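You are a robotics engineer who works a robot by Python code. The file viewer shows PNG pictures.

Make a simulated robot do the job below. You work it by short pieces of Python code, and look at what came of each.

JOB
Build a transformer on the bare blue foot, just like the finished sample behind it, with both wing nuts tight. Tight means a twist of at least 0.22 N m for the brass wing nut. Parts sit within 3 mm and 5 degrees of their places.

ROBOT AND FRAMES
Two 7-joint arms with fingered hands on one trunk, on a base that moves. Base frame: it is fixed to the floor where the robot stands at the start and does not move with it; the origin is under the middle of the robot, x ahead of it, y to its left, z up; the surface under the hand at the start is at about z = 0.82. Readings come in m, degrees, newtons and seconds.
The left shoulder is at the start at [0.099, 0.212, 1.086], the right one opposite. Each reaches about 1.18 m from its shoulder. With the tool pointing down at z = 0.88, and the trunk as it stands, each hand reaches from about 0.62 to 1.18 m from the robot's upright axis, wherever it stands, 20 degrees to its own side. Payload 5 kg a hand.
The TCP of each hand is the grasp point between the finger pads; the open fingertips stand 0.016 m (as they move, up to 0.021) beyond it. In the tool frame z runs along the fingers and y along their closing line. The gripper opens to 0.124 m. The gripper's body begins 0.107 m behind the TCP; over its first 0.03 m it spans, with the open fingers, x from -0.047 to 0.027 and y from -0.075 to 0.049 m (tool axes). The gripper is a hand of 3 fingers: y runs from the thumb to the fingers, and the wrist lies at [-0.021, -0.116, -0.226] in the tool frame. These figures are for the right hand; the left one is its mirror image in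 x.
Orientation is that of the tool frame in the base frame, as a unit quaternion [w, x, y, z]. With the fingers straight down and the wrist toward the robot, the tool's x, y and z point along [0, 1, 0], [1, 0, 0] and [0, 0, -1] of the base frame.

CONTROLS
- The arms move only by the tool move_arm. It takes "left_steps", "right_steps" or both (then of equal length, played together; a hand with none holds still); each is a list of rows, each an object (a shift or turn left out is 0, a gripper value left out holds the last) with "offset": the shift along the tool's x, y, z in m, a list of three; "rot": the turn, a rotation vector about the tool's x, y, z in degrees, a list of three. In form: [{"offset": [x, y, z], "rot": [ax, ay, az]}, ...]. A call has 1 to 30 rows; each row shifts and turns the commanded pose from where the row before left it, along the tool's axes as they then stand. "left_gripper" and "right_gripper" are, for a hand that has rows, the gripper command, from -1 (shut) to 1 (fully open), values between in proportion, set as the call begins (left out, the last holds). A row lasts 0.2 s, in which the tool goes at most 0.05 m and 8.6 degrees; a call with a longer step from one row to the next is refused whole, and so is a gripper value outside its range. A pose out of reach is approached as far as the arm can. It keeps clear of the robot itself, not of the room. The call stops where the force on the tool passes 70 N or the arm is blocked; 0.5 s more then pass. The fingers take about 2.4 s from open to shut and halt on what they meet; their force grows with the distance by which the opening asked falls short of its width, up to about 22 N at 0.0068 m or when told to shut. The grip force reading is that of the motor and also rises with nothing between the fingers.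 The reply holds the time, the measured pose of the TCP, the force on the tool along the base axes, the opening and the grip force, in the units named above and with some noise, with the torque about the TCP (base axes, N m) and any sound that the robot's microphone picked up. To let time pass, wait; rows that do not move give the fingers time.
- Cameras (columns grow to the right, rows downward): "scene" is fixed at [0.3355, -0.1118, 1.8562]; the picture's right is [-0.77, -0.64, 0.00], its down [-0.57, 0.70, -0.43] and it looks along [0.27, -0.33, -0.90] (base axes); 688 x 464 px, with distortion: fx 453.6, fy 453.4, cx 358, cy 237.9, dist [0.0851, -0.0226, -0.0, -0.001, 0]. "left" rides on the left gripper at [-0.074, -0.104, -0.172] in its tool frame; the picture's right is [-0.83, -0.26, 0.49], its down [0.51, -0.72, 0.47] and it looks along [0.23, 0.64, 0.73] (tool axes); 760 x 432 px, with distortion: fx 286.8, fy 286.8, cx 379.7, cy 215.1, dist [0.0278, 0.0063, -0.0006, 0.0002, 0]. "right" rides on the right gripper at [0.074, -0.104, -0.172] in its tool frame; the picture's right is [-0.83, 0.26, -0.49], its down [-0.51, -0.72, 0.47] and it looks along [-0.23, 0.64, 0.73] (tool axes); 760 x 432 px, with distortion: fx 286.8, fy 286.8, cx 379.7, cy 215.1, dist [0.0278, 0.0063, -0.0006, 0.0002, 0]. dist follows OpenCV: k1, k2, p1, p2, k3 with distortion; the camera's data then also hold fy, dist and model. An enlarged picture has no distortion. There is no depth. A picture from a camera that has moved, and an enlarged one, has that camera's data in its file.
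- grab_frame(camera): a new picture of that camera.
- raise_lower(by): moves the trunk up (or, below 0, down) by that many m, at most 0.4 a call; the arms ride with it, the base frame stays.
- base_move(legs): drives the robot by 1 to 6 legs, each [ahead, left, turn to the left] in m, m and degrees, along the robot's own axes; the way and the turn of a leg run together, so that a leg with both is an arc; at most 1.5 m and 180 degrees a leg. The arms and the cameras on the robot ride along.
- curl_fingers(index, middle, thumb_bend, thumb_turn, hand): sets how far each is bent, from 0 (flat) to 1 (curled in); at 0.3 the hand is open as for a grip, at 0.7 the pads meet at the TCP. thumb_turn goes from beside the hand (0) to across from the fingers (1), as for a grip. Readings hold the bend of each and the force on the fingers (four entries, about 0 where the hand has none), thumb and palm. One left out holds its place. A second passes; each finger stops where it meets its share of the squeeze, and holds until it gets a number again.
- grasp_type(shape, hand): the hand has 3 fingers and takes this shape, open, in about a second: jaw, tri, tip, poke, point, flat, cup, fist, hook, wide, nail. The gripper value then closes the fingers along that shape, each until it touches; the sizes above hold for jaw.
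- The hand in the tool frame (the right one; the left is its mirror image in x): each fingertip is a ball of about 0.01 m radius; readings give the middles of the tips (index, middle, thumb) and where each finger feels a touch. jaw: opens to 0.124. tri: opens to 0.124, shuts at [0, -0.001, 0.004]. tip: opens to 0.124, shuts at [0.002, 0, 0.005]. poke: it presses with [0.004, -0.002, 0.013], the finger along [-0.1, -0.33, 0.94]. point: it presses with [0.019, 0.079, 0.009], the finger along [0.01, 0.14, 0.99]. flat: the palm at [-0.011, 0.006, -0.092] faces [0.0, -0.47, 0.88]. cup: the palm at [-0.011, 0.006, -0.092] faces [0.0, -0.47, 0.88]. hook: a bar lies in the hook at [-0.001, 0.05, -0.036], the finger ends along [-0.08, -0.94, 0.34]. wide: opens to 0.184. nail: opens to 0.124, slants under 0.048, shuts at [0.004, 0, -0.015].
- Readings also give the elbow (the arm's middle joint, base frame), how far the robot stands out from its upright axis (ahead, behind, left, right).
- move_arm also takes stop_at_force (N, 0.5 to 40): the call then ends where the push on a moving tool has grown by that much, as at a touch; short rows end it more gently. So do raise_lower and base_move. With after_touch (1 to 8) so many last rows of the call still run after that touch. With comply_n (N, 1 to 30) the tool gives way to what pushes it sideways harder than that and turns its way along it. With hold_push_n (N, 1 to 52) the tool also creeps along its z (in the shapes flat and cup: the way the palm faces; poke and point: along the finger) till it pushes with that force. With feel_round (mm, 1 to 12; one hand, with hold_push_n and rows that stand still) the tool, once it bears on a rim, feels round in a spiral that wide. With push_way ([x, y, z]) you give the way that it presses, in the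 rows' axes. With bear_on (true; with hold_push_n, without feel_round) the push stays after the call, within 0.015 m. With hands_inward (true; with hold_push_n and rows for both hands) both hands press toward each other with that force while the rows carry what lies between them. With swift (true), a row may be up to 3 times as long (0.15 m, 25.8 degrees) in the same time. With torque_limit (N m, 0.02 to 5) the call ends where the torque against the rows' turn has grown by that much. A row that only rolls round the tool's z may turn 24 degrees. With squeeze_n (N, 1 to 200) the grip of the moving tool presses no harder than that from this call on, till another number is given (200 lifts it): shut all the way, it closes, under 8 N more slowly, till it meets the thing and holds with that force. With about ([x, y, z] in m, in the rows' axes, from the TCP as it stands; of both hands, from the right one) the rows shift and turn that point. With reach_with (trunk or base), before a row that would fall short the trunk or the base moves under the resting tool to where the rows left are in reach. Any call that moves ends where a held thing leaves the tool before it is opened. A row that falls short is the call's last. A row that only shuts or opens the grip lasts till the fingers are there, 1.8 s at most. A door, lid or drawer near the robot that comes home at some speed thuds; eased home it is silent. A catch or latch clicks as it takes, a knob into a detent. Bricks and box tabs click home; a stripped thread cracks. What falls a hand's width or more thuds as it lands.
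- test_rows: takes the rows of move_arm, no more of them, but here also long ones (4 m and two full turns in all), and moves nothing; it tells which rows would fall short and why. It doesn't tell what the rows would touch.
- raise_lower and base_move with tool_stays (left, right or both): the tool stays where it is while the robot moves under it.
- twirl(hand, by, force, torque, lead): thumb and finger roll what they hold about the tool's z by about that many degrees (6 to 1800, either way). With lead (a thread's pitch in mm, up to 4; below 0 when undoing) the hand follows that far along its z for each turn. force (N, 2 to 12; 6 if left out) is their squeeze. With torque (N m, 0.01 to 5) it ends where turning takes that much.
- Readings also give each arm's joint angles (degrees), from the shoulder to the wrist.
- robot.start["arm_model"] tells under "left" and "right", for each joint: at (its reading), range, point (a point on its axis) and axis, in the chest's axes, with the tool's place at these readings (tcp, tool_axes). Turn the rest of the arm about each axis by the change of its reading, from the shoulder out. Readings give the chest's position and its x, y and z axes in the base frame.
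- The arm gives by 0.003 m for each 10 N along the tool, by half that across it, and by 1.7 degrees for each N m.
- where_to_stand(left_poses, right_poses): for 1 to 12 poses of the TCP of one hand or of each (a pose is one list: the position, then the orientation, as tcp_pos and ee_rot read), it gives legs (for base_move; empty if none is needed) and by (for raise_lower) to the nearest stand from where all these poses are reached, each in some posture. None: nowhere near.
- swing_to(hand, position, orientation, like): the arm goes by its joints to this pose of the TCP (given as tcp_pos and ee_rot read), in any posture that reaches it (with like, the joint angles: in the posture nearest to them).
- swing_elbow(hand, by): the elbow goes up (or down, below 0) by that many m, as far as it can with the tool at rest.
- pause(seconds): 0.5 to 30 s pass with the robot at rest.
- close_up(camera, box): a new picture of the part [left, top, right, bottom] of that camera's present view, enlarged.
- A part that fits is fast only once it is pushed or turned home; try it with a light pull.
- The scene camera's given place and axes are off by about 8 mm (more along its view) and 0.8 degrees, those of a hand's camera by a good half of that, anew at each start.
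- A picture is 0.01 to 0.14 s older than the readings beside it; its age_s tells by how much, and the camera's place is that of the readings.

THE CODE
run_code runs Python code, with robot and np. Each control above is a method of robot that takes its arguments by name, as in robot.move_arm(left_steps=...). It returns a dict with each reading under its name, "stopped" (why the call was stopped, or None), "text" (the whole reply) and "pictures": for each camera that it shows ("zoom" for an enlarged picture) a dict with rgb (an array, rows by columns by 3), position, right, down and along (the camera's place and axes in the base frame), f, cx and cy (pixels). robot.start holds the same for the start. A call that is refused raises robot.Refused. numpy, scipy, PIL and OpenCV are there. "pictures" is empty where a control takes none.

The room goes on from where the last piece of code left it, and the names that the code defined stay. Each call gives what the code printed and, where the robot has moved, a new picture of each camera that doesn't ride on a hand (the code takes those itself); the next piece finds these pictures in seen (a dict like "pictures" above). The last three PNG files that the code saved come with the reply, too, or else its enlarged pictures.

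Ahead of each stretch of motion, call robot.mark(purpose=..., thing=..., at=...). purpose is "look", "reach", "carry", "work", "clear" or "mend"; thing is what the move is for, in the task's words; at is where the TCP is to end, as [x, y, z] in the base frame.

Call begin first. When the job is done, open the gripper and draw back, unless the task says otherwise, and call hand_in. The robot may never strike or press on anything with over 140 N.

Request:
begin()

```text
The code runs in /workdir/runs/start0.
t: 0.0
left_tcp_pos: [0.8071, -0.0956, 1.1802]
left_ee_rot: [0.0, 0.708, 0.707, -0.001]
left_contact_force: [-0.6, -0.2, -0.4]
left_moment: [-0.02, -0.01, -0.01]
left_width: 0.1237
left_gripper_force: 0.0
left_shape: jaw
left_bend: [0.3, 0.3, 0.3, 0.97]
left_finger forces: [0.1, 0.0, 0.0, 0.1, 0.0, 0.0]
left_fingertips: [[-0.0091, 0.072, 0.0037], [0.0161, 0.0711, 0.005], [-0.0001, -0.0717, 0.0021]]
left_joint angles: [126.5, 6.3, -47.9, 84.1, 44.9, -115.2, 53.0]
left_elbow: [0.5738, 0.2368, 1.1113]
right_tcp_pos: [0.5099, -0.6, 1.1561]
right_ee_rot: [0.0, 0.707, 0.707, 0.0]
right_contact_force: [-0.8, -0.5, -0.1]
right_moment: [0.01, -0.01, -0.02]
right_width: 0.1237
right_gripper_force: 0.0
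right_shape: jaw
right_bend: [0.3, 0.3, 0.3, 0.97]
right_finger forces: [0.0, 0.1, 0.1, 0.0, 0.0, 0.0]
right_fingertips: [[0.0091, 0.0705, 0.0049], [-0.0166, 0.0725, 0.0052], [0.0003, -0.0719, 0.0031]]
right_joint angles: [35.9, 80.9, 50.7, 110.4, 87.7, -104.8, 13.7]
right_elbow: [0.1214, -0.6877, 1.0408]
trunk travel left (down, up): [-0.275, 0.288]
robot x, y, heading: [-0.0016, 0.0013, -0.0]
stands out: [0.903, 0.297, 0.326, 0.763]
chest position: [0.0824, 0.0013, 1.0981]
chest axes: [[0.8074, 0.0, -0.59], [0.0, 1.0, 0.0], [0.59, 0.0, 0.8074]]
at 0 s; pictures: scene
```

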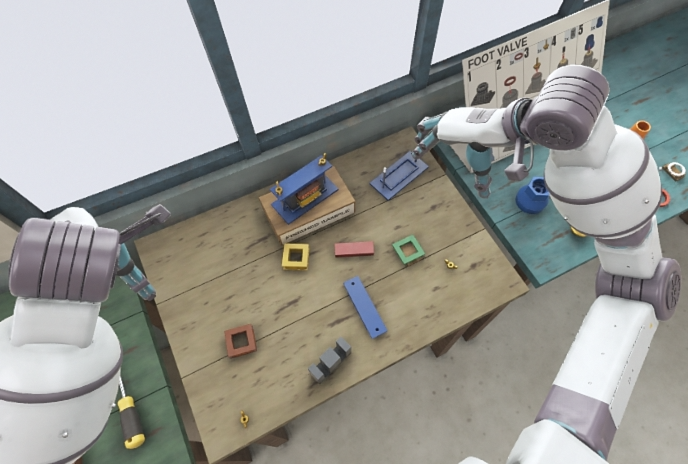

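```python
from PIL import Image
import cv2, json
def save(p,name):
    Image.fromarray(p['rgb']).save(name)
print(robot.start.keys())
print({k:v for k,v in robot.start['pictures']['scene'].items() if k!='rgb'})
print(robot.start['arm_model'])
r=robot.close_up(camera='scene',box=[250,140,370,255]); save(r['pictures']['zoom'],'a.png'); zs=r['pictures']['zoom']
print({k:v for k,v in zs.items() if k!='rgb'}, zs['rgb'].shape)
r=robot.grab_frame(camera='left'); L0=r['pictures']['left']; save(L0,'l.png')
r=robot.grab_frame(camera='right'); R0=r['pictures']['right']; save(R0,'r.png')
print({k:v for k,v in L0.items() if k!='rgb'})
```

```text
dict_keys(['stopped', 'text', 't', 'left_tcp_pos', 'left_ee_rot', 'left_contact_force', 'left_moment', 'left_width', 'left_gripper_force', 'left_shape', 'left_bend', 'left_finger forces', 'left_fingertips', 'left_joint angles', 'left_elbow', 'right_tcp_pos', 'right_ee_rot', 'right_contact_force', 'right_moment', 'right_width', 'right_gripper_force', 'right_shape', 'right_bend', 'right_finger forces', 'right_fingertips', 'right_joint angles', 'right_elbow', 'trunk travel left (down, up)', 'robot x, y, heading', 'stands out', 'chest position', 'chest axes', 'pictures', 'arm_model'])
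{'position': array([ 0.3355, -0.1118,  1.8562]), 'right': array([-0.7709, -0.6369,  0.    ]), 'down': array([-0.5749,  0.6959, -0.4305]), 'along': array([ 0.2742, -0.3319, -0.9026]), 'f': 453.6, 'cx': 358.0, 'cy': 237.9, 'fy': 453.4, 'dist': array([ 0.0851, -0.0226, -0.    , -0.001 ,  0.    ]), 'model': 'radial', 'age_s': 0.108}
{'left': {'at': [126.47, 6.35, -47.91, 84.1, 44.92, -115.17, 52.96], 'range': [[-66.0, 170.0], [-23.0, 147.0], [-147.0, 147.0], [2.0, 144.0], [-164.0, 164.0], [-115.0, 115.0], [-172.0, 172.0]], 'point': [[0.02, 0.1279, 0.0], [0.02, 0.2117, 0.0], [0.1347, 0.2276, 0.0848], [0.3904, 0.2381, 0.3037], [0.3851, 0.1427, 0.4138], [0.3104, -0.0741, 0.6077], [0.3631, -0.0741, 0.5917]], 'axis': [[0.0, -1.0, 0.0], [-0.5944, 0.0, 0.8042], [-0.7993, -0.1106, -0.5907], [0.5007, -0.6662, -0.5527], [0.2485, 0.7222, -0.6454], [-0.231, -0.6029, -0.7636], [-0.9571, -0.0005, 0.2898]], 'slides': [False, False, False, False, False, False, False], 'tcp': [0.537, -0.0954, 0.4939], 'tool_axes': [[-0.0006, 1.0, -0.0005], [0.8075, 0.0008, 0.5899], [0.5899, 0.0, -0.8075]]}, 'right': {'at': [35.92, 80.91, 50.7, 110.39, 87.66, -104.76, 13.73], 'range': [[-66.0, 170.0], [-23.0, 147.0], [-147.0, 147.0], [2.0, 144.0], [-164.0, 164.0], [-115.0, 115.0], [-172.0, 172.0]], 'point': [[0.02, -0.128, 0.0], [0.02, -0.2117, 0.0], [0.0333, -0.3535, -0.0184], [0.0667, -0.6885, -0.0257], [0.0746, -0.6909, 0.1199], [0.0831, -0.622, 0.412], [0.1357, -0.622, 0.3961]], 'axis': [[0.0, -1.0, 0.0], [-0.8099, 0.0, -0.5866], [0.0927, -0.9874, -0.128], [-0.9936, -0.1001, 0.0525], [0.0283, 0.2294, 0.9729], [0.0688, -0.9714, 0.2271], [0.9571, 0.0001, -0.2898]], 'slides': [False, False, False, False, False, False, False], 'tcp': [0.3096, -0.6006, 0.2983], 'tool_axes': [[-0.0001, 1.0, 0.0], [0.8074, 0.0001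, 0.59], [0.59, 0.0, -0.8074]]}}
{'position': array([ 0.3355, -0.1118,  1.8562]), 'right': array([-0.7709, -0.6369,  0.    ]), 'down': array([-0.5749,  0.6959, -0.4305]), 'along': array([ 0.2742, -0.3319, -0.9026]), 'f': 1814.7, 'cx': 534.8, 'cy': 390.2, 'age_s': 0.108} (459, 688, 3)
{'position': array([ 0.7036, -0.1675,  1.3506]), 'right': array([-0.261 , -0.831 , -0.4911]), 'down': array([-0.7223,  0.5056, -0.4717]), 'along': array([ 0.6404,  0.2317, -0.7322]), 'f': 286.8, 'cx': 379.7, 'cy': 215.1, 'fy': 286.8, 'dist': array([ 0.0278,  0.0063, -0.0006,  0.0002,  0.    ]), 'model': 'radial', 'age_s': 0.101}
at 0 s; pictures: a.png, l.png, r.png
```

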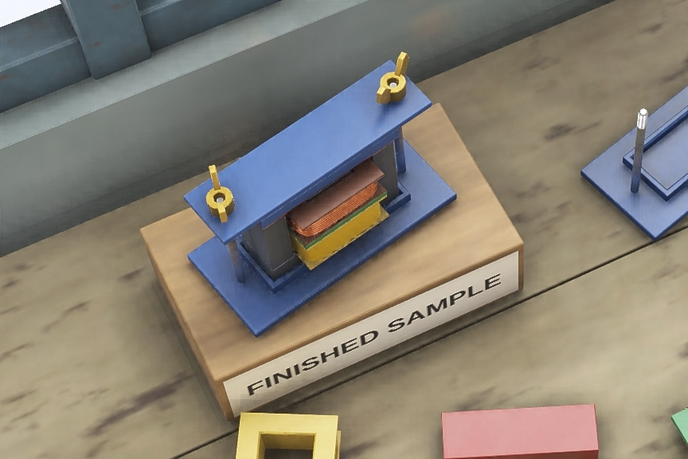

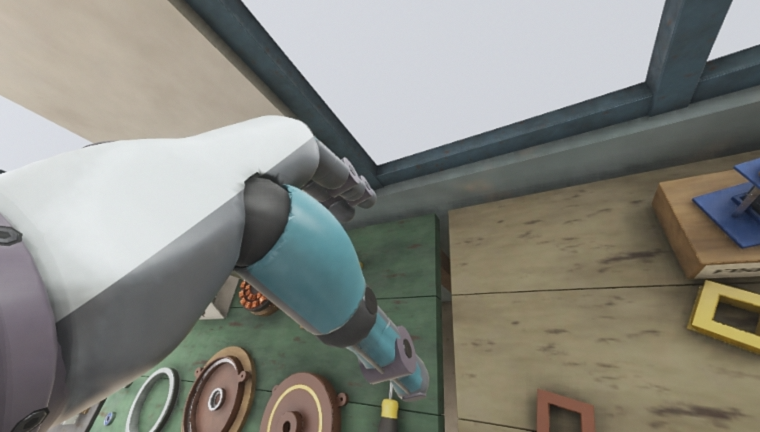

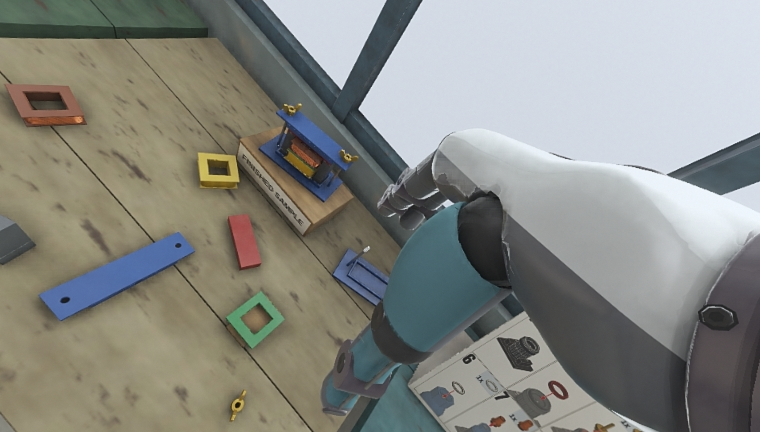

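```python
def zoom(cam,box,name=None):
    r=robot.close_up(camera=cam,box=box); p=r['pictures']['zoom']
    if name: save(p,name)
    return p
z1=zoom('right',[250,95,370,205],'a.png')
z2=zoom('scene',[265,150,345,230],'b.png')
z3=zoom('scene',[360,135,440,210],'c.png')
```

```text
at 0 s; pictures: a.png, b.png, c.png
```

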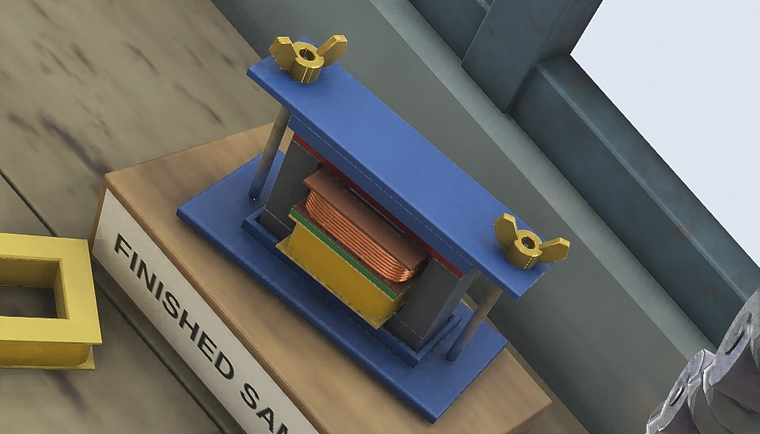

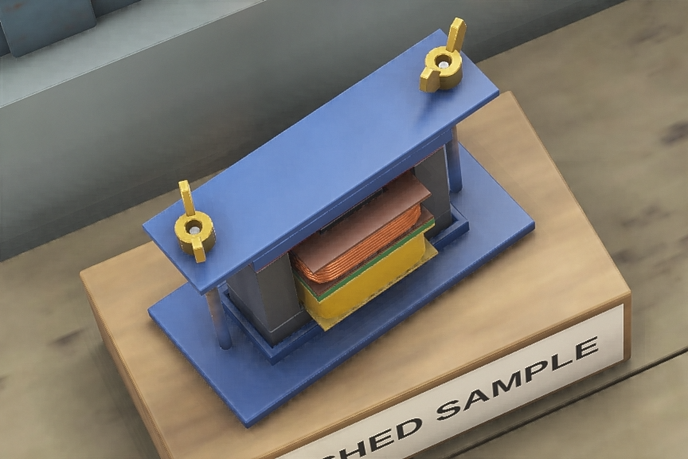

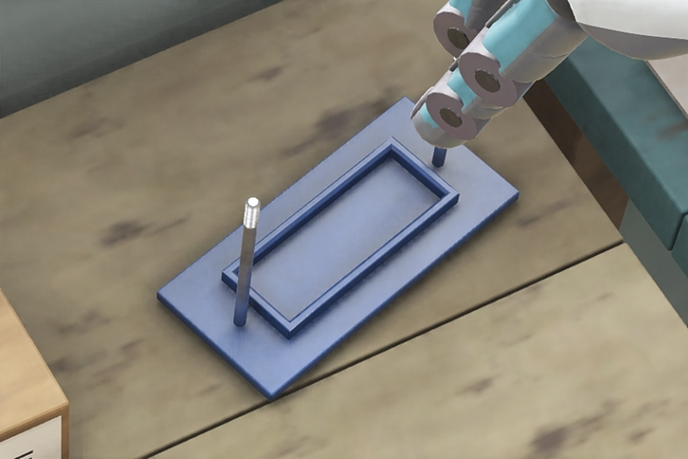

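```python
z4=zoom('scene',[270,225,390,285],'a.png')
z5=zoom('scene',[295,270,405,390],'b.png')
z6=zoom('scene',[380,225,470,285],'c.png')
```

```text
at 0 s; pictures: a.png, b.png, c.png
```

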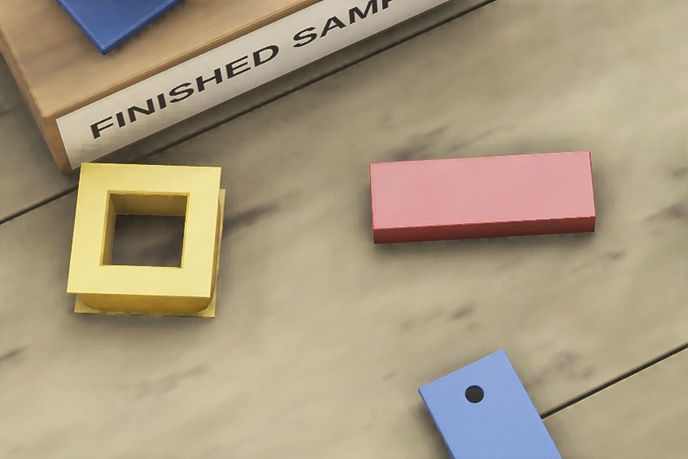

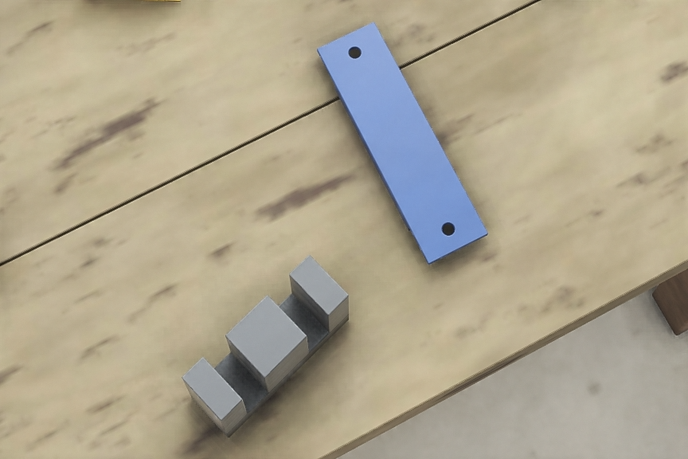

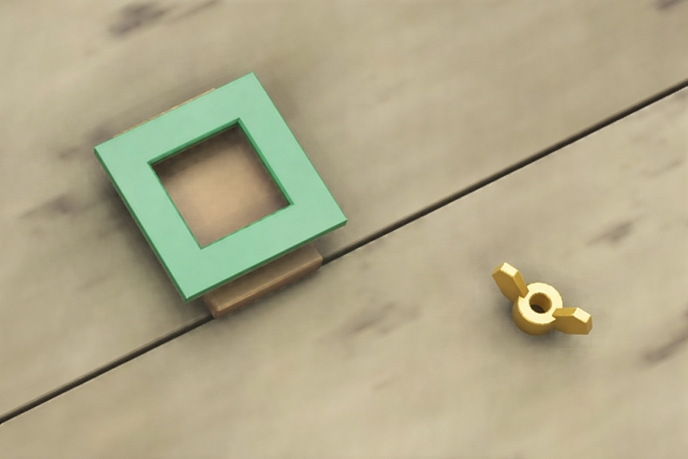

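```python
z7=zoom('scene',[200,315,280,370],'a.png')
z8=zoom('scene',[290,328,370,390],'b.png')
z9=zoom('scene',[205,390,285,444],'c.png')
```

```text
at 0 s; pictures: a.png, b.png, c.png
```

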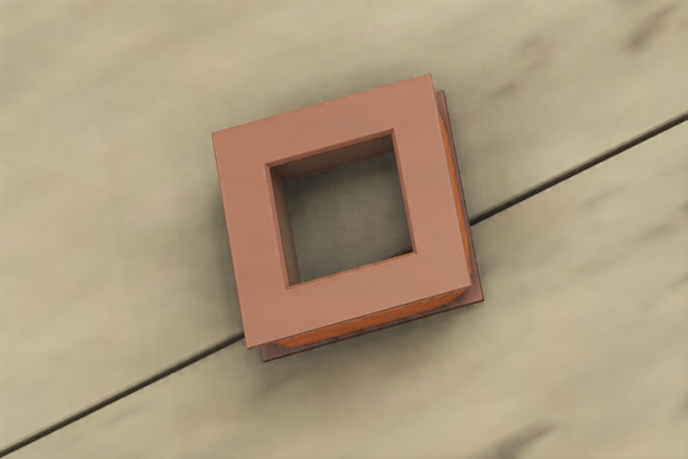

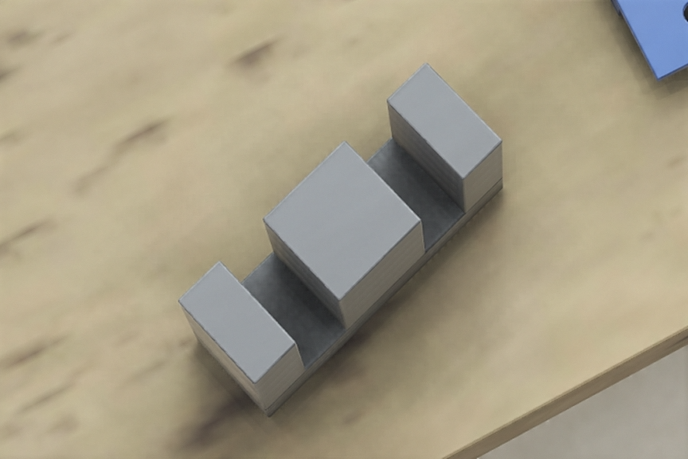

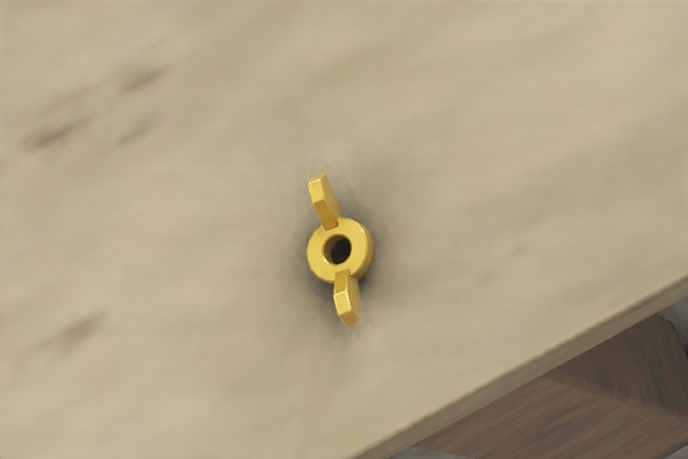

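```python
z10=zoom('right',[0,70,127,142],'a.png')
z11=zoom('right',[170,140,297,280],'b.png')
z12=zoom('right',[180,285,320,425],'c.png')
```

```text
at 0 s; pictures: a.png, b.png, c.png
```

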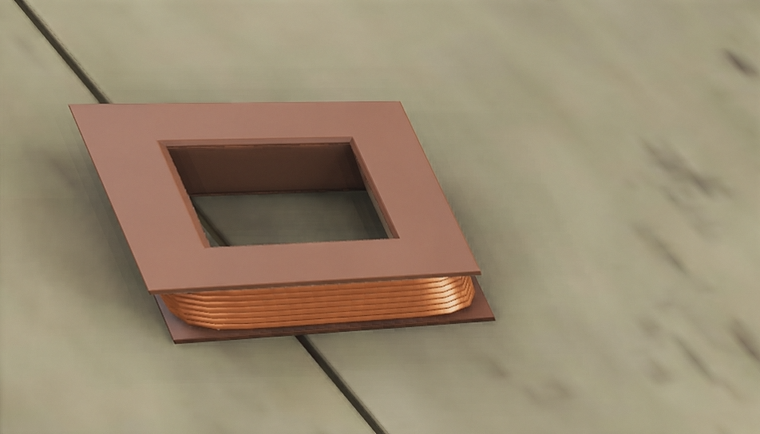

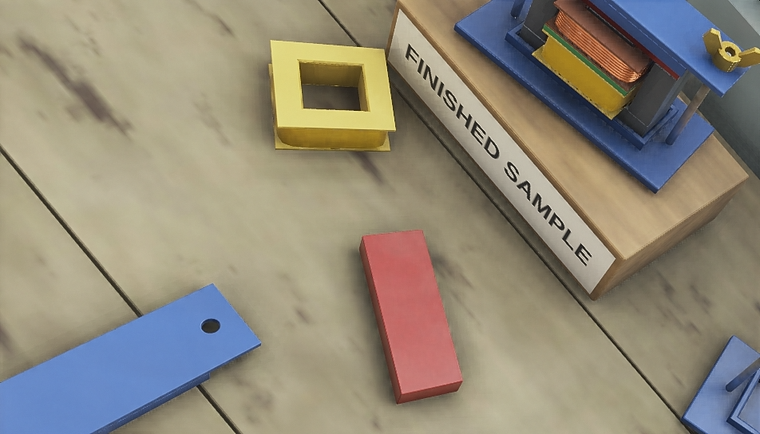

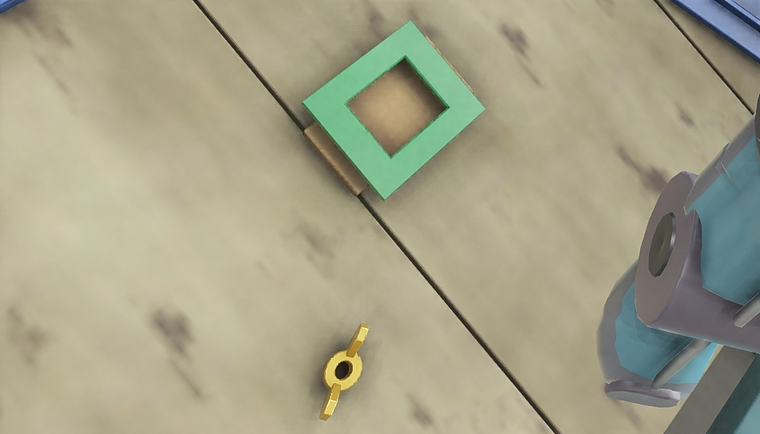

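```python
np.set_printoptions(precision=4,suppress=True,linewidth=150)
from scipy.spatial.transform import Rotation as Rot
def ray(p,u,v):
    fy=p.get('fy',p['f'])
    if 'dist' in p and p['dist'] is not None:
        K=np.array([[p['f'],0,p['cx']],[0,fy,p['cy']],[0,0,1]])
        x,y=cv2.undistortPoints(np.array([[[u,v]]],float),K,np.array(p['dist'],float))[0,0]
    else:
        x=(u-p['cx'])/p['f']; y=(v-p['cy'])/fy
    d=x*np.array(p['right'])+y*np.array(p['down'])+np.array(p['along'])
    return np.array(p['position']),d/np.linalg.norm(d)
def onz(p,u,v,z):
    o,d=ray(p,u,v); return o+d*(z-o[2])/d[2]
def tri(*obs):
    A=np.zeros((3,3));b=np.zeros(3);rs=[]
    for p,u,v in obs:
        o,d=ray(p,u,v);M=np.eye(3)-np.outer(d,d);A+=M;b+=M@o;rs.append((o,M))
    X=np.linalg.solve(A,b)
    return X,[round(float(np.linalg.norm(M@(X-o)))*1000,1) for o,M in rs]
def proj(p,X):
    X=np.atleast_2d(X)-np.array(p['position'])
    c=np.stack([X@np.array(p['right']),X@np.array(p['down']),X@np.array(p['along'])],1)
    fy=p.get('fy',p['f'])
    if 'dist' in p and p['dist'] is not None:
        K=np.array([[p['f'],0,p['cx']],[0,fy,p['cy']],[0,0,1]])
        return cv2.projectPoints(c,np.zeros(3),np.zeros(3),K,np.array(p['dist'],float))[0][:,0]
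    return np.stack([p['f']*c[:,0]/c[:,2]+p['cx'],fy*c[:,1]/c[:,2]+p['cy']],1)
print('brown',)
for a,b in [((212,132),(401,101)),((431,73),(481,272)),((471,286),(149,291)),((246,348),(69,104))]:
    print(tri((z7,*a),(z10,*b)))
print('yellow')
for a,b in [((80,163),(387,48)),((221,167),(396,129)),((210,297),(274,126)),((67,292),(270,40))]:
    print(tri((z4,*a),(z11,*b)))
print('red')
for a,b in [((370,163),(423,230)),((590,151),(462,381)),((596,216),(397,392)),((373,229),(362,236))]:
    print(tri((z4,*a),(z11,*b)))
print('green')
for a,b in [((94,149),(411,20)),((253,72),(485,108)),((347,220),(385,199)),((186,299),(303,103))]:
    print(tri((z6,*a),(z12,*b)))
print('nut',tri((z6,540,302),(z12,343,370)))
print('bar hole',tri((z4,474,394),(z11,210,326)))
print('sample nut',tri((z2,194,230),(z1,307,53)),tri((z2,443,63),(z1,527,240)))
print('sample bar')
for a,b in [((203,293),(247,68)),((499,90),(518,296))]:
    print(tri((z2,*a),(z1,*b)))
print('sample foot')
for a,b in [((248,423),(177,210)),((535,224),(433,418))]:
    print(tri((z2,*a),(z1,*b)))
```

```text
brown
(array([ 0.7323, -0.1167,  0.8274]), [0.9, 0.9])
(array([ 0.698 , -0.1665,  0.8262]), [1.1, 1.1])
(array([ 0.6474, -0.1322,  0.8277]), [1.3, 1.3])
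(array([ 0.6818, -0.0823,  0.8286]), [1.2, 1.2])
yellow
(array([ 0.7824, -0.3622,  0.8236]), [0.5, 0.5])
(array([ 0.7326, -0.3993,  0.8243]), [0.4, 0.4])
(array([ 0.6929, -0.35  ,  0.8275]), [1.5, 1.5])
(array([ 0.7423, -0.3134,  0.8269]), [0.8, 0.8])
red
(array([ 0.6879, -0.446 ,  0.8114]), [0.7, 0.7])
(array([ 0.6166, -0.5129,  0.8093]), [1.4, 1.4])
(array([ 0.5925, -0.4874,  0.8166]), [2.0, 2.0])
(array([ 0.6647, -0.4218,  0.8142]), [1.3, 1.3])
green
(array([ 0.5741, -0.5378,  0.8076]), [1.4, 1.4])
(array([ 0.5505, -0.5956,  0.8048]), [1.8, 1.8])
(array([ 0.4926, -0.5707,  0.8077]), [2.7, 2.7])
(array([ 0.5161, -0.5131,  0.8107]), [2.7, 2.7])
nut (array([ 0.4259, -0.5897,  0.804 ]), [4.1, 4.1])
bar hole (array([ 0.582 , -0.3921,  0.8124]), [2.0, 2.0])
sample nut (array([ 0.8229, -0.4183,  0.9675]), [1.9, 1.9]) (array([ 0.8005, -0.5426,  0.9655]), [2.0, 2.0])
sample bar
(array([ 0.8044, -0.4021,  0.9581]), [1.2, 1.2])
(array([ 0.7795, -0.5525,  0.9533]), [1.3, 1.3])
sample foot
(array([ 0.7907, -0.396 ,  0.8686]), [0.2, 0.2])
(array([ 0.7636, -0.5515,  0.864 ]), [0.5, 0.5])
at 0 s; pictures: none, as the robot has not moved
```

```python
import time
def zoom(cam,box,name=None):
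    r=robot.close_up(camera=cam,box=[int(round(b)) for b in box]); p=r['pictures']['zoom']; p['cam']=cam
    if name: save(p,name)
    return p
for p in (z2,z3,z4,z5,z6,z7,z8,z9,zs): p['cam']='scene'
for p in (z1,z10,z11,z12): p['cam']='right'
z13=zoom('left',[640,140,760,360],'a.png')
z14=zoom('right',[315,235,415,315],'b.png')
z15=zoom('right',[0,205,200,330],'c.png')
```

```text
at 0 s; pictures: a.png, b.png, c.png
```

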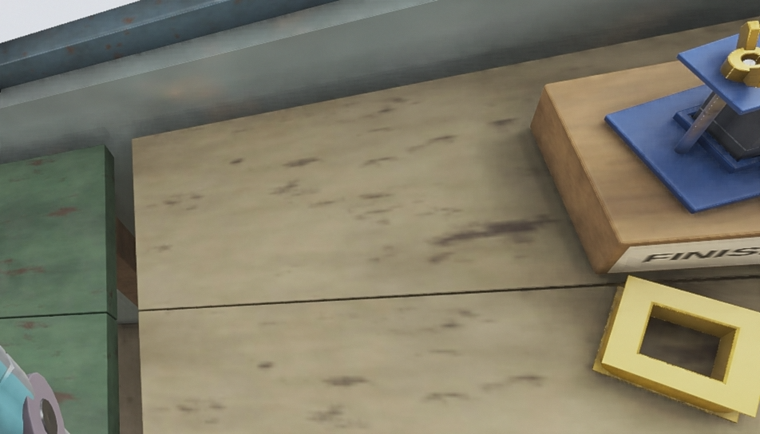

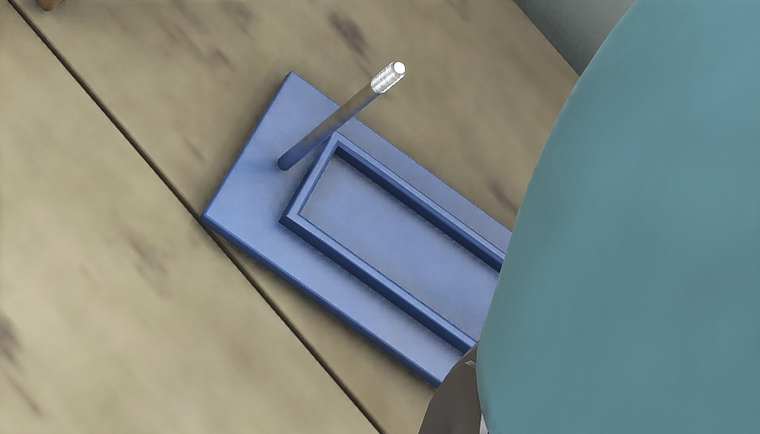

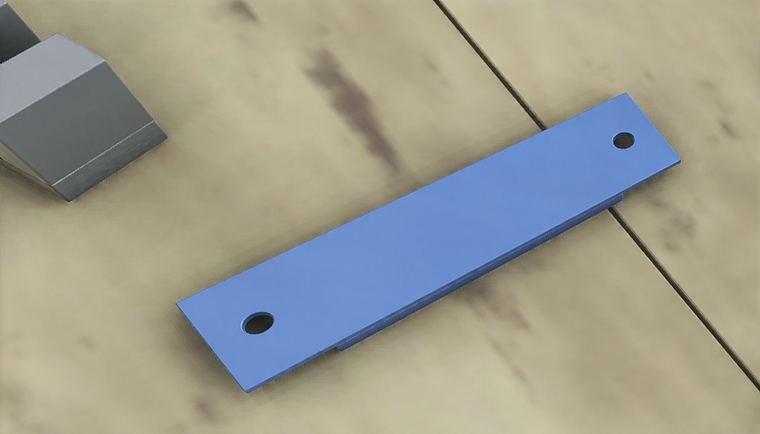

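```python
from scipy.optimize import least_squares
for p,c in ((L0,'left'),(R0,'right')): p['cam']=c
P={};SIG={};P0={}
def par(n,v,s):
    P[n]=float(v);P0[n]=float(v);SIG[n]=s
for c,st,sr in (('scene',0.007,0.7),('right',0.004,0.4),('left',0.004,0.4)):
    for i in range(3):
        par(f'{c}_t{i}',0,st); par(f'{c}_r{i}',0,np.radians(sr))
par('tz',0.81,0.02)
def cor(p,Q=None):
    Q=P if Q is None else Q
    c=p['cam']
    R=np.stack([p['right'],p['down'],p['along']],1)
    if '_R' not in p:
        U,_,Vt=np.linalg.svd(R); p['_R']=U@Vt
    R=p['_R']
    t=np.array([Q[f'{c}_t{i}'] for i in range(3)]); w=np.array([Q[f'{c}_r{i}'] for i in range(3)])
    pos=np.array(p['position'])+R@t
    R2=R@cv2.Rodrigues(w)[0]
    v=p.get('view')
    if v is not None:
        pos=pos+np.array([Q[f'{v}_t{i}'] for i in range(3)])
        R2=cv2.Rodrigues(np.array([Q[f'{v}_r{i}'] for i in range(3)]))[0]@R2
    q={k:p[k] for k in ('f','cx','cy','fy','dist') if k in p}
    q.update(position=pos,right=R2[:,0],down=R2[:,1],along=R2[:,2])
    return q
def obj(n,x,y,yaw):
    par(n+'_x',x,0.1);par(n+'_y',y,0.1);par(n+'_a',np.radians(yaw),1)
def W(Q,n,l):
    a=Q[n+'_a'];c,s=np.cos(a),np.sin(a)
    return np.array([Q[n+'_x']+c*l[0]-s*l[1],Q[n+'_y']+s*l[0]+c*l[1],Q['tz']+Q.get(n+'_z',0)+l[2]])
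def val(Q,e):
    if isinstance(e,str): return eval(compiled.setdefault(e,compile(e,'e','eval')) if e not in compiled else compiled[e],{},Q)
    return e
compiled={}
OBS=[]
def add(p,n,spec,pts,sig=1.0):
    # spec: (hx,hy,z) half sizes; the sign is chosen by nearest projection
    for uv in pts:
        best=None
        for sx in (1,-1):
            for sy in (1,-1):
                l=(sx*val(P,spec[0]),sy*val(P,spec[1]),val(P,spec[2]))
                d=np.linalg.norm(proj(cor(p),W(P,n,l))[0]-uv)
                if best is None or d<best[0]: best=(d,sx,sy)
        OBS.append(dict(p=p,n=n,spec=spec,s=best[1:],uv=np.array(uv,float),sig=sig))
def resid(Q,obs):
    cams={};out=[]
    for o in obs:
        k=id(o['p'])
        if k not in cams: cams[k]=cor(o['p'],Q)
        sp=o['spec']
        X=W(Q,o['n'],(o['s'][0]*val(Q,sp[0]),o['s'][1]*val(Q,sp[1]),val(Q,sp[2])))
        out.append((proj(cams[k],X)[0]-o['uv'])/o['sig'])
    return np.array(out)
def solve(show=True,thr=2.5):
    names=list(P);s=np.array([SIG[n] for n in names]);x0=np.array([P0[n] for n in names])
    def f(x):
        Q=dict(zip(names,x0+x*s))
        r=resid(Q,OBS).ravel()
        r=np.sign(r)*np.sqrt(2*4*(np.sqrt(1+r*r/4)-1))
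        return np.concatenate([r,x])
    sol=least_squares(f,(np.array([P[n] for n in names])-x0)/s,x_scale='jac',max_nfev=30)
    P.update(zip(names,x0+sol.x*s))
    global SD,COV
    COV=np.linalg.inv(sol.jac.T@sol.jac)*np.outer(s,s)
    SD=dict(zip(names,np.sqrt(np.diag(COV))))
    r=resid(P,OBS)
    if show:
        print('rms',np.sqrt((r**2).mean()))
        for o,e in zip(OBS,r):
            if np.linalg.norm(e)>thr: print(' off',o['p']['cam'],o['n'],o['spec'],o['uv'],e)
def rep(*pre):
    for q in pre:
        print(' '.join(f"{n}={np.degrees(P[n]):.2f}({np.degrees(SD[n]):.2f})" if (n.endswith('_a') or n[-3:-1]=='_r') else f"{n}={P[n]*1000:.1f}({SD[n]*1000:.1f})" for n in P if n.startswith(q)))
S=robot.start['pictures']['scene'];S['cam']='scene'
for nm,p,pts,z in (('core',z8,[(179,300),(426,63),(502,141),(254,383)],0.86),('foot',z3,[(157,294),(405,97),(519,193),(273,395)],0.81),('bar',z5,[(317,49),(372,23),(487,234),(429,262)],0.82),('nutB',z9,[(338,249),(316,180),(345,312)],0.82),('nutA',z6,[(540,302),(500,270),(587,322)],0.81)):
    print(nm,np.array([onz(p,*q,z) for q in pts]))
```

```text
core [[ 0.5244 -0.1731  0.86  ]
 [ 0.5142 -0.2696  0.86  ]
 [ 0.4824 -0.2663  0.86  ]
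 [ 0.4927 -0.1696  0.86  ]]
foot [[ 0.7339 -0.6428  0.81  ]
 [ 0.713  -0.7976  0.81  ]
 [ 0.6419 -0.7881  0.81  ]
 [ 0.6628 -0.6348  0.81  ]]
bar [[ 0.6017 -0.3775  0.82  ]
 [ 0.5863 -0.4127  0.82  ]
 [ 0.4478 -0.3531  0.82  ]
 [ 0.464  -0.318   0.82  ]]
nutB [[ 0.5655 -0.0168  0.82  ]
 [ 0.5812 -0.0245  0.82  ]
 [ 0.5538 -0.0077  0.82  ]]
nutA [[ 0.4295 -0.5863  0.81  ]
 [ 0.446  -0.5873  0.81  ]
 [ 0.4137 -0.5903  0.81  ]]
at 0 s; pictures: none, as the robot has not moved
```

```python
obj('core',0.5034,-0.2197,84);obj('foot',0.688,-0.716,82.3);obj('bar',0.525,-0.365,-23.3);obj('brn',0.69,-0.1245,55.4)
obj('yel',0.7376,-0.356,36.7);obj('red',0.640,-0.467,43);obj('grn',0.533,-0.554,67.8);obj('smp',0.812,-0.48,80);par('smp_z',0.05,0.02)
obj('nutA',0.4295,-0.5863,0);obj('nutB',0.5655,-0.0168,-30)
for n,v in dict(cL=.0485,cD=.016,cH=.055,cO=.032,cC=.016,cB=.016,fL=.078,fW=.036,fT=.004,pL=.053,pW=.021,pH=.01,sX=.0635,sH=.095,
   bL=.075,bW=.019,bH=.01,brX=.0305,brY=.0305,brH=.018,brhX=.018,brhY=.018,yX=.031,yY=.031,yH=.02,yhX=.018,yhY=.018,rL=.048,rW=.016,rH=.012,gX=.031,gY=.031,gH=.012,ghX=.017,ghY=.017,sbH=.085,nH=.008,fl=.0015).items(): par('d'+n,v,0.01)
P0['dfl']=0.0012;SIG['dfl']=0.0005
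OBS.clear()
add(z7,'brn',('dbrX','dbrY','dbrH'),[(212,132),(431,73),(471,286),(246,348)])
add(z7,'brn',('dbrX','dbrY','dfl'),[(444,91),(484,298),(263,360)])
add(z7,'brn',('dbrhX','dbrhY','dbrH'),[(265,164),(394,128),(417,252),(286,289)])
add(z10,'brn',('dbrX','dbrY','dbrH'),[(69,104),(401,101),(481,272),(149,291)])
add(z10,'brn',('dbrX','dbrY','dfl'),[(495,318),(174,340)])
add(z10,'brn',('dbrhX','dbrhY','dbrH'),[(158,140),(353,137),(400,238),(205,247)])
add(z4,'yel',('dyX','dyY','dyH'),[(80,163),(221,167),(210,297),(67,292)])
add(z4,'yel',('dyX','dyY','dfl'),[(226,189),(215,317),(74,312)])
add(z4,'yel',('dyhX','dyhY','dyH'),[(107,190),(189,193),(182,268),(100,265)])
add(z11,'yel',('dyX','dyY','dyH'),[(387,48),(396,129),(274,126),(270,40)])
add(z11,'yel',('dyX','dyY','dfl'),[(390,150),(275,148)])
add(z13,'yel',('dyX','dyY','dyH'),[(629,276),(603,364),(754,417)])
add(z4,'red',('drL','drW','drH'),[(370,163),(590,151),(596,216),(373,229)])
add(z4,'red',('drL','drW',0),[(595,231),(374,244)])
add(z11,'red',('drL','drW','drH'),[(423,230),(462,381),(397,392),(362,236)])
add(z11,'red',('drL','drW',0),[(459,392),(397,404)])
add(z6,'grn',('dgX','dgY','dgH'),[(94,149),(253,72),(347,220),(186,299)])
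add(z6,'grn',('dghX','dghY','dgH'),[(147,162),(239,118),(293,204),(201,249)])
add(z12,'grn',('dgX','dgY','dgH'),[(411,20),(485,108),(385,199),(303,103)])
add(z12,'grn',('dghX','dghY','dgH'),[(406,56),(449,108),(391,158),(345,104)])
add(z8,'core',('dcL','dcD','dcH'),[(179,300),(426,63),(502,141),(254,383)])
add(z8,'core',('dcO','dcD','dcH'),[(219,261),(387,100),(463,179),(295,343)])
add(z8,'core',('dcC','dcD','dcH'),[(263,219),(344,141),(421,220),(339,301)])
add(z8,'core',('dcL','dcD',0),[(269,416),(503,188)])
add(z8,'core',('dcO','dcD','dcB'),[(465,213),(304,368)])
add(z8,'core',('dcC','dcD','dcB'),[(425,251),(346,329),(274,252)])
add(z15,'core',('dcL','dcD','dcH'),[(106,60)])
add(z15,'core',('dcO','dcD','dcH'),[(59,33)])
add(z15,'core',('dcL','dcD',0),[(167,138),(69,202)])
add(z5,'bar',('dbL','dbW','dbH'),[(317,49),(372,23),(487,234),(429,262)])
add(z5,'bar',('dsX',0,'dbH'),[(355,52),(448,229)])
add(z4,'bar',('dsX',0,'dbH'),[(474,394)])
add(z4,'bar',('dbL','dbW','dbH'),[(418,389),(503,349)])
add(z15,'bar',('dbL','dbW','dbH'),[(176,303),(626,93),(681,160),(246,390)])
add(z15,'bar',('dsX',0,'dbH'),[(258,323),(623,140)])
add(z3,'foot',('dfL','dfW','dfT'),[(157,294),(405,97),(519,193),(273,395)])
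add(z3,'foot',('dpL','dpW','dpH'),[(221,271),(392,137),(459,196),(290,331)])
add(z3,'foot',('dsX',0,'dfT'),[(240,322),(438,162)],2)
add(z3,'foot',('dsX',0,'dsH'),[(252,202)])
add(z14,'foot',('dfL','dfW','dfT'),[(292,71),(202,216)])
add(z14,'foot',('dpL','dpW','dpH'),[(336,131),(284,216)])
add(z14,'foot',('dsX',0,'dfT'),[(284,164)],2)
add(z14,'foot',('dsX',0,'dsH'),[(399,68)])
add(z2,'smp',('dfL','dfW','dfT'),[(248,423),(535,224),(148,311)])
add(z1,'smp',('dfL','dfW','dfT'),[(177,210),(433,418),(507,343)])
add(z13,'smp',('dfL','dfW','dfT'),[(605,115),(694,208)])
add(z2,'smp',('dbL','dbW','dsbH'),[(203,293),(499,90),(143,224),(440,29)])
add(z1,'smp',('dbL','dbW','dsbH'),[(247,68),(518,296)])
add(z13,'smp',('dbL','dbW','dsbH'),[(678,54),(745,109)])
add(z2,'smp',('dsX',0,'dsbH+dnH'),[(194,229),(443,62)])
add(z1,'smp',('dsX',0,'dsbH+dnH'),[(307,53),(527,240)])
add(z6,'nutA',(0,0,'dnH'),[(540,302)]);add(z12,'nutA',(0,0,'dnH'),[(343,370)]);add(z9,'nutB',(0,0,'dnH'),[(337,249)])
t=time.time();solve();print(time.time()-t)
rep('scene','right','left','tz','core','foot','bar','brn','yel','red','grn','smp','nut','d')
```

```text
rms 0.7544356954513644
 off right yel ('dyX', 'dyY', 'dyH') [387.  48.] [-2.9074  0.8293]
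 off right yel ('dyX', 'dyY', 'dyH') [274. 126.] [ 2.8976 -0.4988]
 off right red ('drL', 'drW', 'drH') [397. 392.] [3.8237 2.2424]
 off left smp ('dfL', 'dfW', 'dfT') [694. 208.] [0.7535 2.4767]
 off scene smp ('dbL', 'dbW', 'dsbH') [203. 293.] [-2.2517 -1.1037]
8.925984859466553
scene_t0=-0.7(3.4) scene_r0=0.22(0.11) scene_t1=-6.2(3.3) scene_r1=0.47(0.14) scene_t2=0.6(5.2) scene_r2=-0.15(0.24)
right_t0=1.9(3.0) right_r0=0.50(0.16) right_t1=-0.3(3.3) right_r1=0.49(0.14) right_t2=0.5(2.8) right_r2=-0.22(0.20)
left_t0=-0.9(3.1) left_r0=0.11(0.26) left_t1=4.1(3.0) left_r1=0.13(0.25) left_t2=0.5(3.1) left_r2=0.35(0.26)
tz=821.8(5.7)
core_x=499.9(2.9) core_y=-229.7(3.0) core_a=83.90(0.28)
foot_x=683.4(3.6) foot_y=-722.1(4.5) foot_a=82.25(0.29)
bar_x=522.9(2.9) bar_y=-376.2(2.9) bar_a=-23.62(0.28)
brn_x=686.9(3.4) brn_y=-137.7(3.4) brn_a=55.50(0.28)
yel_x=731.0(3.4) yel_y=-365.3(3.1) yel_a=37.64(0.31)
red_x=635.4(3.1) red_y=-473.6(3.2) red_a=43.13(0.32)
grn_x=530.2(3.0) grn_y=-556.7(3.5) grn_a=67.12(0.31)
smp_x=803.5(3.8) smp_y=-485.7(3.5) smp_a=79.30(0.28) smp_z=60.5(1.1)
nutA_x=427.5(3.1) nutA_y=-591.7(3.7) nutA_a=-0.00(57.30) nutB_x=563.3(3.3) nutB_y=-30.6(3.9) nutB_a=-30.00(57.30)
dcL=47.5(0.4) dcD=15.6(0.1) dcH=62.7(0.8) dcO=32.2(0.3) dcC=15.8(0.2) dcB=16.0(1.0) dfL=77.1(0.7) dfW=35.5(0.3) dfT=6.0(1.0) dpL=52.5(0.5) dpW=21.0(0.3) dpH=13.3(1.0) dsX=61.7(0.5) dsH=97.5(1.3) dbL=74.4(0.6) dbW=19.7(0.2) dbH=10.9(0.6) dbrX=30.0(0.3) dbrY=29.8(0.3) dbrH=18.9(0.5) dbrhX=17.5(0.2) dbrhY=17.5(0.2) dyX=29.8(0.3) dyY=30.0(0.3) dyH=24.0(0.6) dyhX=17.3(0.3) dyhY=17.3(0.3) drL=47.6(0.4) drW=15.8(0.2) drH=15.3(0.7) dgX=29.8(0.3) dgY=29.8(0.3) dgH=16.9(0.8) dghX=17.1(0.2) dghY=17.2(0.2) dsbH=91.4(1.3) dnH=10.2(0.4) dfl=1.3(0.4)
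at 0 s; pictures: none, as the robot has not moved
```

```python
state=robot.start
def Rq(q): return Rot.from_quat([q[1],q[2],q[3],q[0]])
def qR(R):
    q=R.as_quat(); return [float(q[3]),float(q[0]),float(q[1]),float(q[2])]
RD=Rot.from_matrix(np.array([[0,1,0],[1,0,0],[0,0,-1]]).T)
def Rpsi(psi): return Rot.from_euler('z',psi,degrees=True)*RD
def psi_of(R):
    y=R.apply([0,1,0]); return np.degrees(np.arctan2(y[1],y[0]))
def row(p0,R0,p1,R1):
    return dict(offset=[float(v) for v in R0.inv().apply(np.array(p1)-p0)],rot=[float(v) for v in np.degrees((R0.inv()*R1).as_rotvec())])
pc=np.array(state['right_tcp_pos']);Rc=Rq(state['right_ee_rot'])
tests=dict(core=([.5,-.23,.875],-6),foot=([.683,-.722,.87],-7.75),yel=([.731,-.365,.845],-52.4),yel2=([.731,-.365,.845],37.6),brn=([.687,-.138,.845],-34.5),brn2=([.687,-.138,.845],55.5),grn=([.53,-.557,.845],67.1),grn2=([.53,-.557,.845],-112.9),red=([.635,-.474,.84],-46.9),bar=([.523,-.376,.84],66.4),bar2=([.523,-.376,.84],-113.6),nA=([.4275,-.592,.84],95),nA2=([.4275,-.592,.84],-85),nB=([.563,-.031,.84],60),nB2=([.563,-.031,.84],-120))
for k,(p,a) in tests.items():
    r=robot.test_rows(right_steps=[row(pc,Rc,p,Rpsi(a))])
    print(k,r['text'])
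```

```text
core right hand would fall short: row 1 (row 1: joint 4 at its end (1 is at the shoulder); short by 0.173 m and 3.0 degrees; the last pose is in reach with the trunk moved by 0.2 m; with reach_with the robot looks for a place from which the rows are in reach)
right fingertips at the last pose, as now bent (base frame): [[0.57, -0.229, 0.871], [0.569, -0.254, 0.87], [0.427, -0.223, 0.873]]
foot every row is in reach
right fingertips at the last pose, as now bent (base frame): [[0.753, -0.723, 0.866], [0.751, -0.748, 0.865], [0.611, -0.713, 0.868]]
yel every row is in reach
right fingertips at the last pose, as now bent (base frame): [[0.78, -0.416, 0.841], [0.761, -0.432, 0.84], [0.686, -0.309, 0.843]]
yel2 every row is in reach
right fingertips at the last pose, as now bent (base frame): [[0.781, -0.315, 0.841], [0.797, -0.334, 0.84], [0.673, -0.409, 0.843]]
brn every row is in reach
right fingertips at the last pose, as now bent (base frame): [[0.749, -0.171, 0.841], [0.736, -0.193, 0.84], [0.627, -0.098, 0.843]]
brn2 every row is in reach
right fingertips at the last pose, as now bent (base frame): [[0.719, -0.075, 0.841], [0.74, -0.088, 0.84], [0.645, -0.198, 0.843]]
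grn every row is in reach
right fingertips at the last pose, as now bent (base frame): [[0.548, -0.489, 0.841], [0.572, -0.497, 0.84], [0.501, -0.624, 0.843]]
grn2 right hand would fall short: row 1 (row 1: joint 6 at its end (1 is at the shoulder); short by 0.072 m and 26.0 degrees; another posture of the arm reaches the last pose; with reach_with the robot looks for a place from which the rows are in reach)
right fingertips at the last pose, as now bent (base frame): [[0.51, -0.626, 0.841], [0.486, -0.618, 0.84], [0.557, -0.491, 0.843]]
red every row is in reach
right fingertips at the last pose, as now bent (base frame): [[0.689, -0.52, 0.836], [0.671, -0.538, 0.835], [0.585, -0.422, 0.838]]
bar every row is in reach
right fingertips at the last pose, as now bent (base frame): [[0.542, -0.308, 0.836], [0.565, -0.317, 0.835], [0.493, -0.443, 0.838]]
bar2 every row is in reach
right fingertips at the last pose, as now bent (base frame): [[0.502, -0.445, 0.836], [0.478, -0.436, 0.835], [0.551, -0.311, 0.838]]
nA every row is in reach
right fingertips at the last pose, as now bent (base frame): [[0.411, -0.523, 0.836], [0.436, -0.519, 0.835], [0.433, -0.664, 0.838]]
nA2 every row is in reach
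right fingertips at the last pose, as now bent (base frame): [[0.442, -0.663, 0.836], [0.417, -0.666, 0.835], [0.42, -0.521, 0.838]]
nB every row is in reach
right fingertips at the last pose, as now bent (base frame): [[0.59, 0.034, 0.836], [0.612, 0.023, 0.835], [0.526, -0.094, 0.838]]
nB2 right hand would fall short: row 1 (row 1: joint 2, 7 at its end (1 is at the shoulder); short by 0.163 m and 30.0 degrees; another posture of the arm reaches the last pose; with reach_with the robot looks for a place from which the rows are in reach)
right fingertips at the last pose, as now bent (base frame): [[0.534, -0.098, 0.836], [0.512, -0.086, 0.835], [0.598, 0.031, 0.838]]
at 0 s; pictures: scene
```

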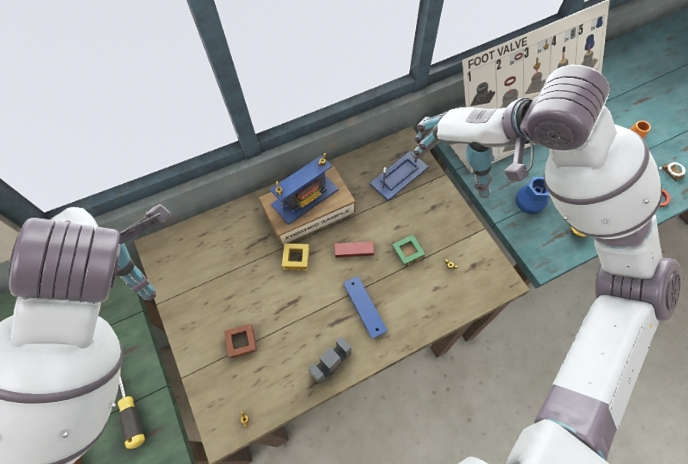

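```python
AM=robot.start['arm_model']
def fk(q,side='right'):
    m=AM[side];T=np.eye(4);pts=[]
    for i in range(7):
        a=np.array(m['axis'][i]);a=a/np.linalg.norm(a);p=np.array(m['point'][i])
        pts.append(T[:3,:3]@p+T[:3,3])
        R=cv2.Rodrigues(a*np.radians(q[i]-m['at'][i]))[0]
        M=np.eye(4);M[:3,:3]=R;M[:3,3]=p-R@p
        T=T@M
    return T[:3,:3]@np.array(m['tcp'])+T[:3,3], T[:3,:3]@np.array(m['tool_axes']).T, np.array(pts)
def chest(st): return np.array(st['chest position']),np.array(st['chest axes']).T
def fkb(q,ch,side='right'):
    p,R,pts=fk(q,side);c,C=ch
    return c+C@p,C@R,c+pts@C.T
print(fkb(state['right_joint angles'],chest(state)))
def ik(p,R,ch,q0,side='right',w=1e-4):
    rg=np.array(AM[side]['range']);Rm=R.as_matrix()
    def f(q):
        a,b,_=fkb(q,ch,side)
        return np.concatenate([(a-p)*10,cv2.Rodrigues(b@Rm.T)[0].ravel()*2,(q-q0)*w])
    s=least_squares(f,np.clip(q0,rg[:,0]+1.1,rg[:,1]-1.1),bounds=(rg[:,0]+1,rg[:,1]-1))
    return s.x,np.linalg.norm(s.fun[:6])
poses=[list(p)+qR(Rpsi(a)) for k,(p,a) in tests.items() if k in('core','foot','yel','brn','grn','red','bar','nA','nB')]
print(robot.where_to_stand(right_poses=poses)['text'])
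sA=W(P,'foot',(P['dsX'],0,0.11));sB=W(P,'foot',(-P['dsX'],0,0.11));print(sA,sB)
for s in (sA,sB):
  for sg in (1,-1):
    rows=[row(pc,Rc,s,Rpsi(-8))]+[dict(rot=[0,0,sg*15])]*14
    print(sg,robot.test_rows(right_steps=rows)['text'][:330])
```

```text
(array([ 0.5082, -0.5992,  1.156 ]), array([[-0.001 ,  1.    , -0.0012],
       [ 1.    ,  0.0011,  0.    ],
       [ 0.0001, -0.0012, -1.    ]]), array([[ 0.0985, -0.1267,  1.0863],
       [ 0.0985, -0.2104,  1.0863],
       [ 0.0984, -0.3522,  1.0636],
       [ 0.1211, -0.6872,  1.0379],
       [ 0.2134, -0.6896,  1.1508],
       [ 0.3927, -0.6207,  1.3815],
       [ 0.4257, -0.6206,  1.3376]]))
legs: [[-0.075, 0.0, 0.0]]
by: 0.0
[ 0.6917 -0.661   0.9318] [ 0.6751 -0.7833  0.9318]
1 right hand would fall short: row 14, 15 (row 14: joint 2, 5, 7 at its end (1 is at the shoulder); short by 0.001 m and 3.0 degrees; another posture of the arm reaches the last pose; with reach_with the robot looks for a place from which the rows are in reach)
right fingertips at the last pose, as now bent (base frame): [[0.629, 
-1 right hand would fall short: row 13, 14, 15 (row 13: joint 6, 7 at its end (1 is at the shoulder); short by 0.001 m and 8.0 degrees; another posture of the arm reaches the last pose; with reach_with the robot looks for a place from which the rows are in reach)
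right fingertips at the last pose, as now bent (base frame): [[0.628,
1 right hand would fall short: row 15 (row 15: joint 5, 6 at its end (1 is at the shoulder); short by 0.003 m and 14.0 degrees; no clear posture reaches the last pose from here; it does with the base 0.1 m ahead and 0.0 to the left; it does with the tool turned by [-18.0, -24.0, 0.0] degrees about the base axes; with reach_with th
-1 right hand would fall short: row 9, 10, 11, 12, 13, 14, 15 (row 9: joint 5, 6 at its end (1 is at the shoulder); short by 0.002 m and 12.0 degrees; another posture of the arm reaches the last pose; with reach_with the robot looks for a place from which the rows are in reach)
right fingertips at the last pose, as now bent (base f
at 0 s; pictures: scene
```

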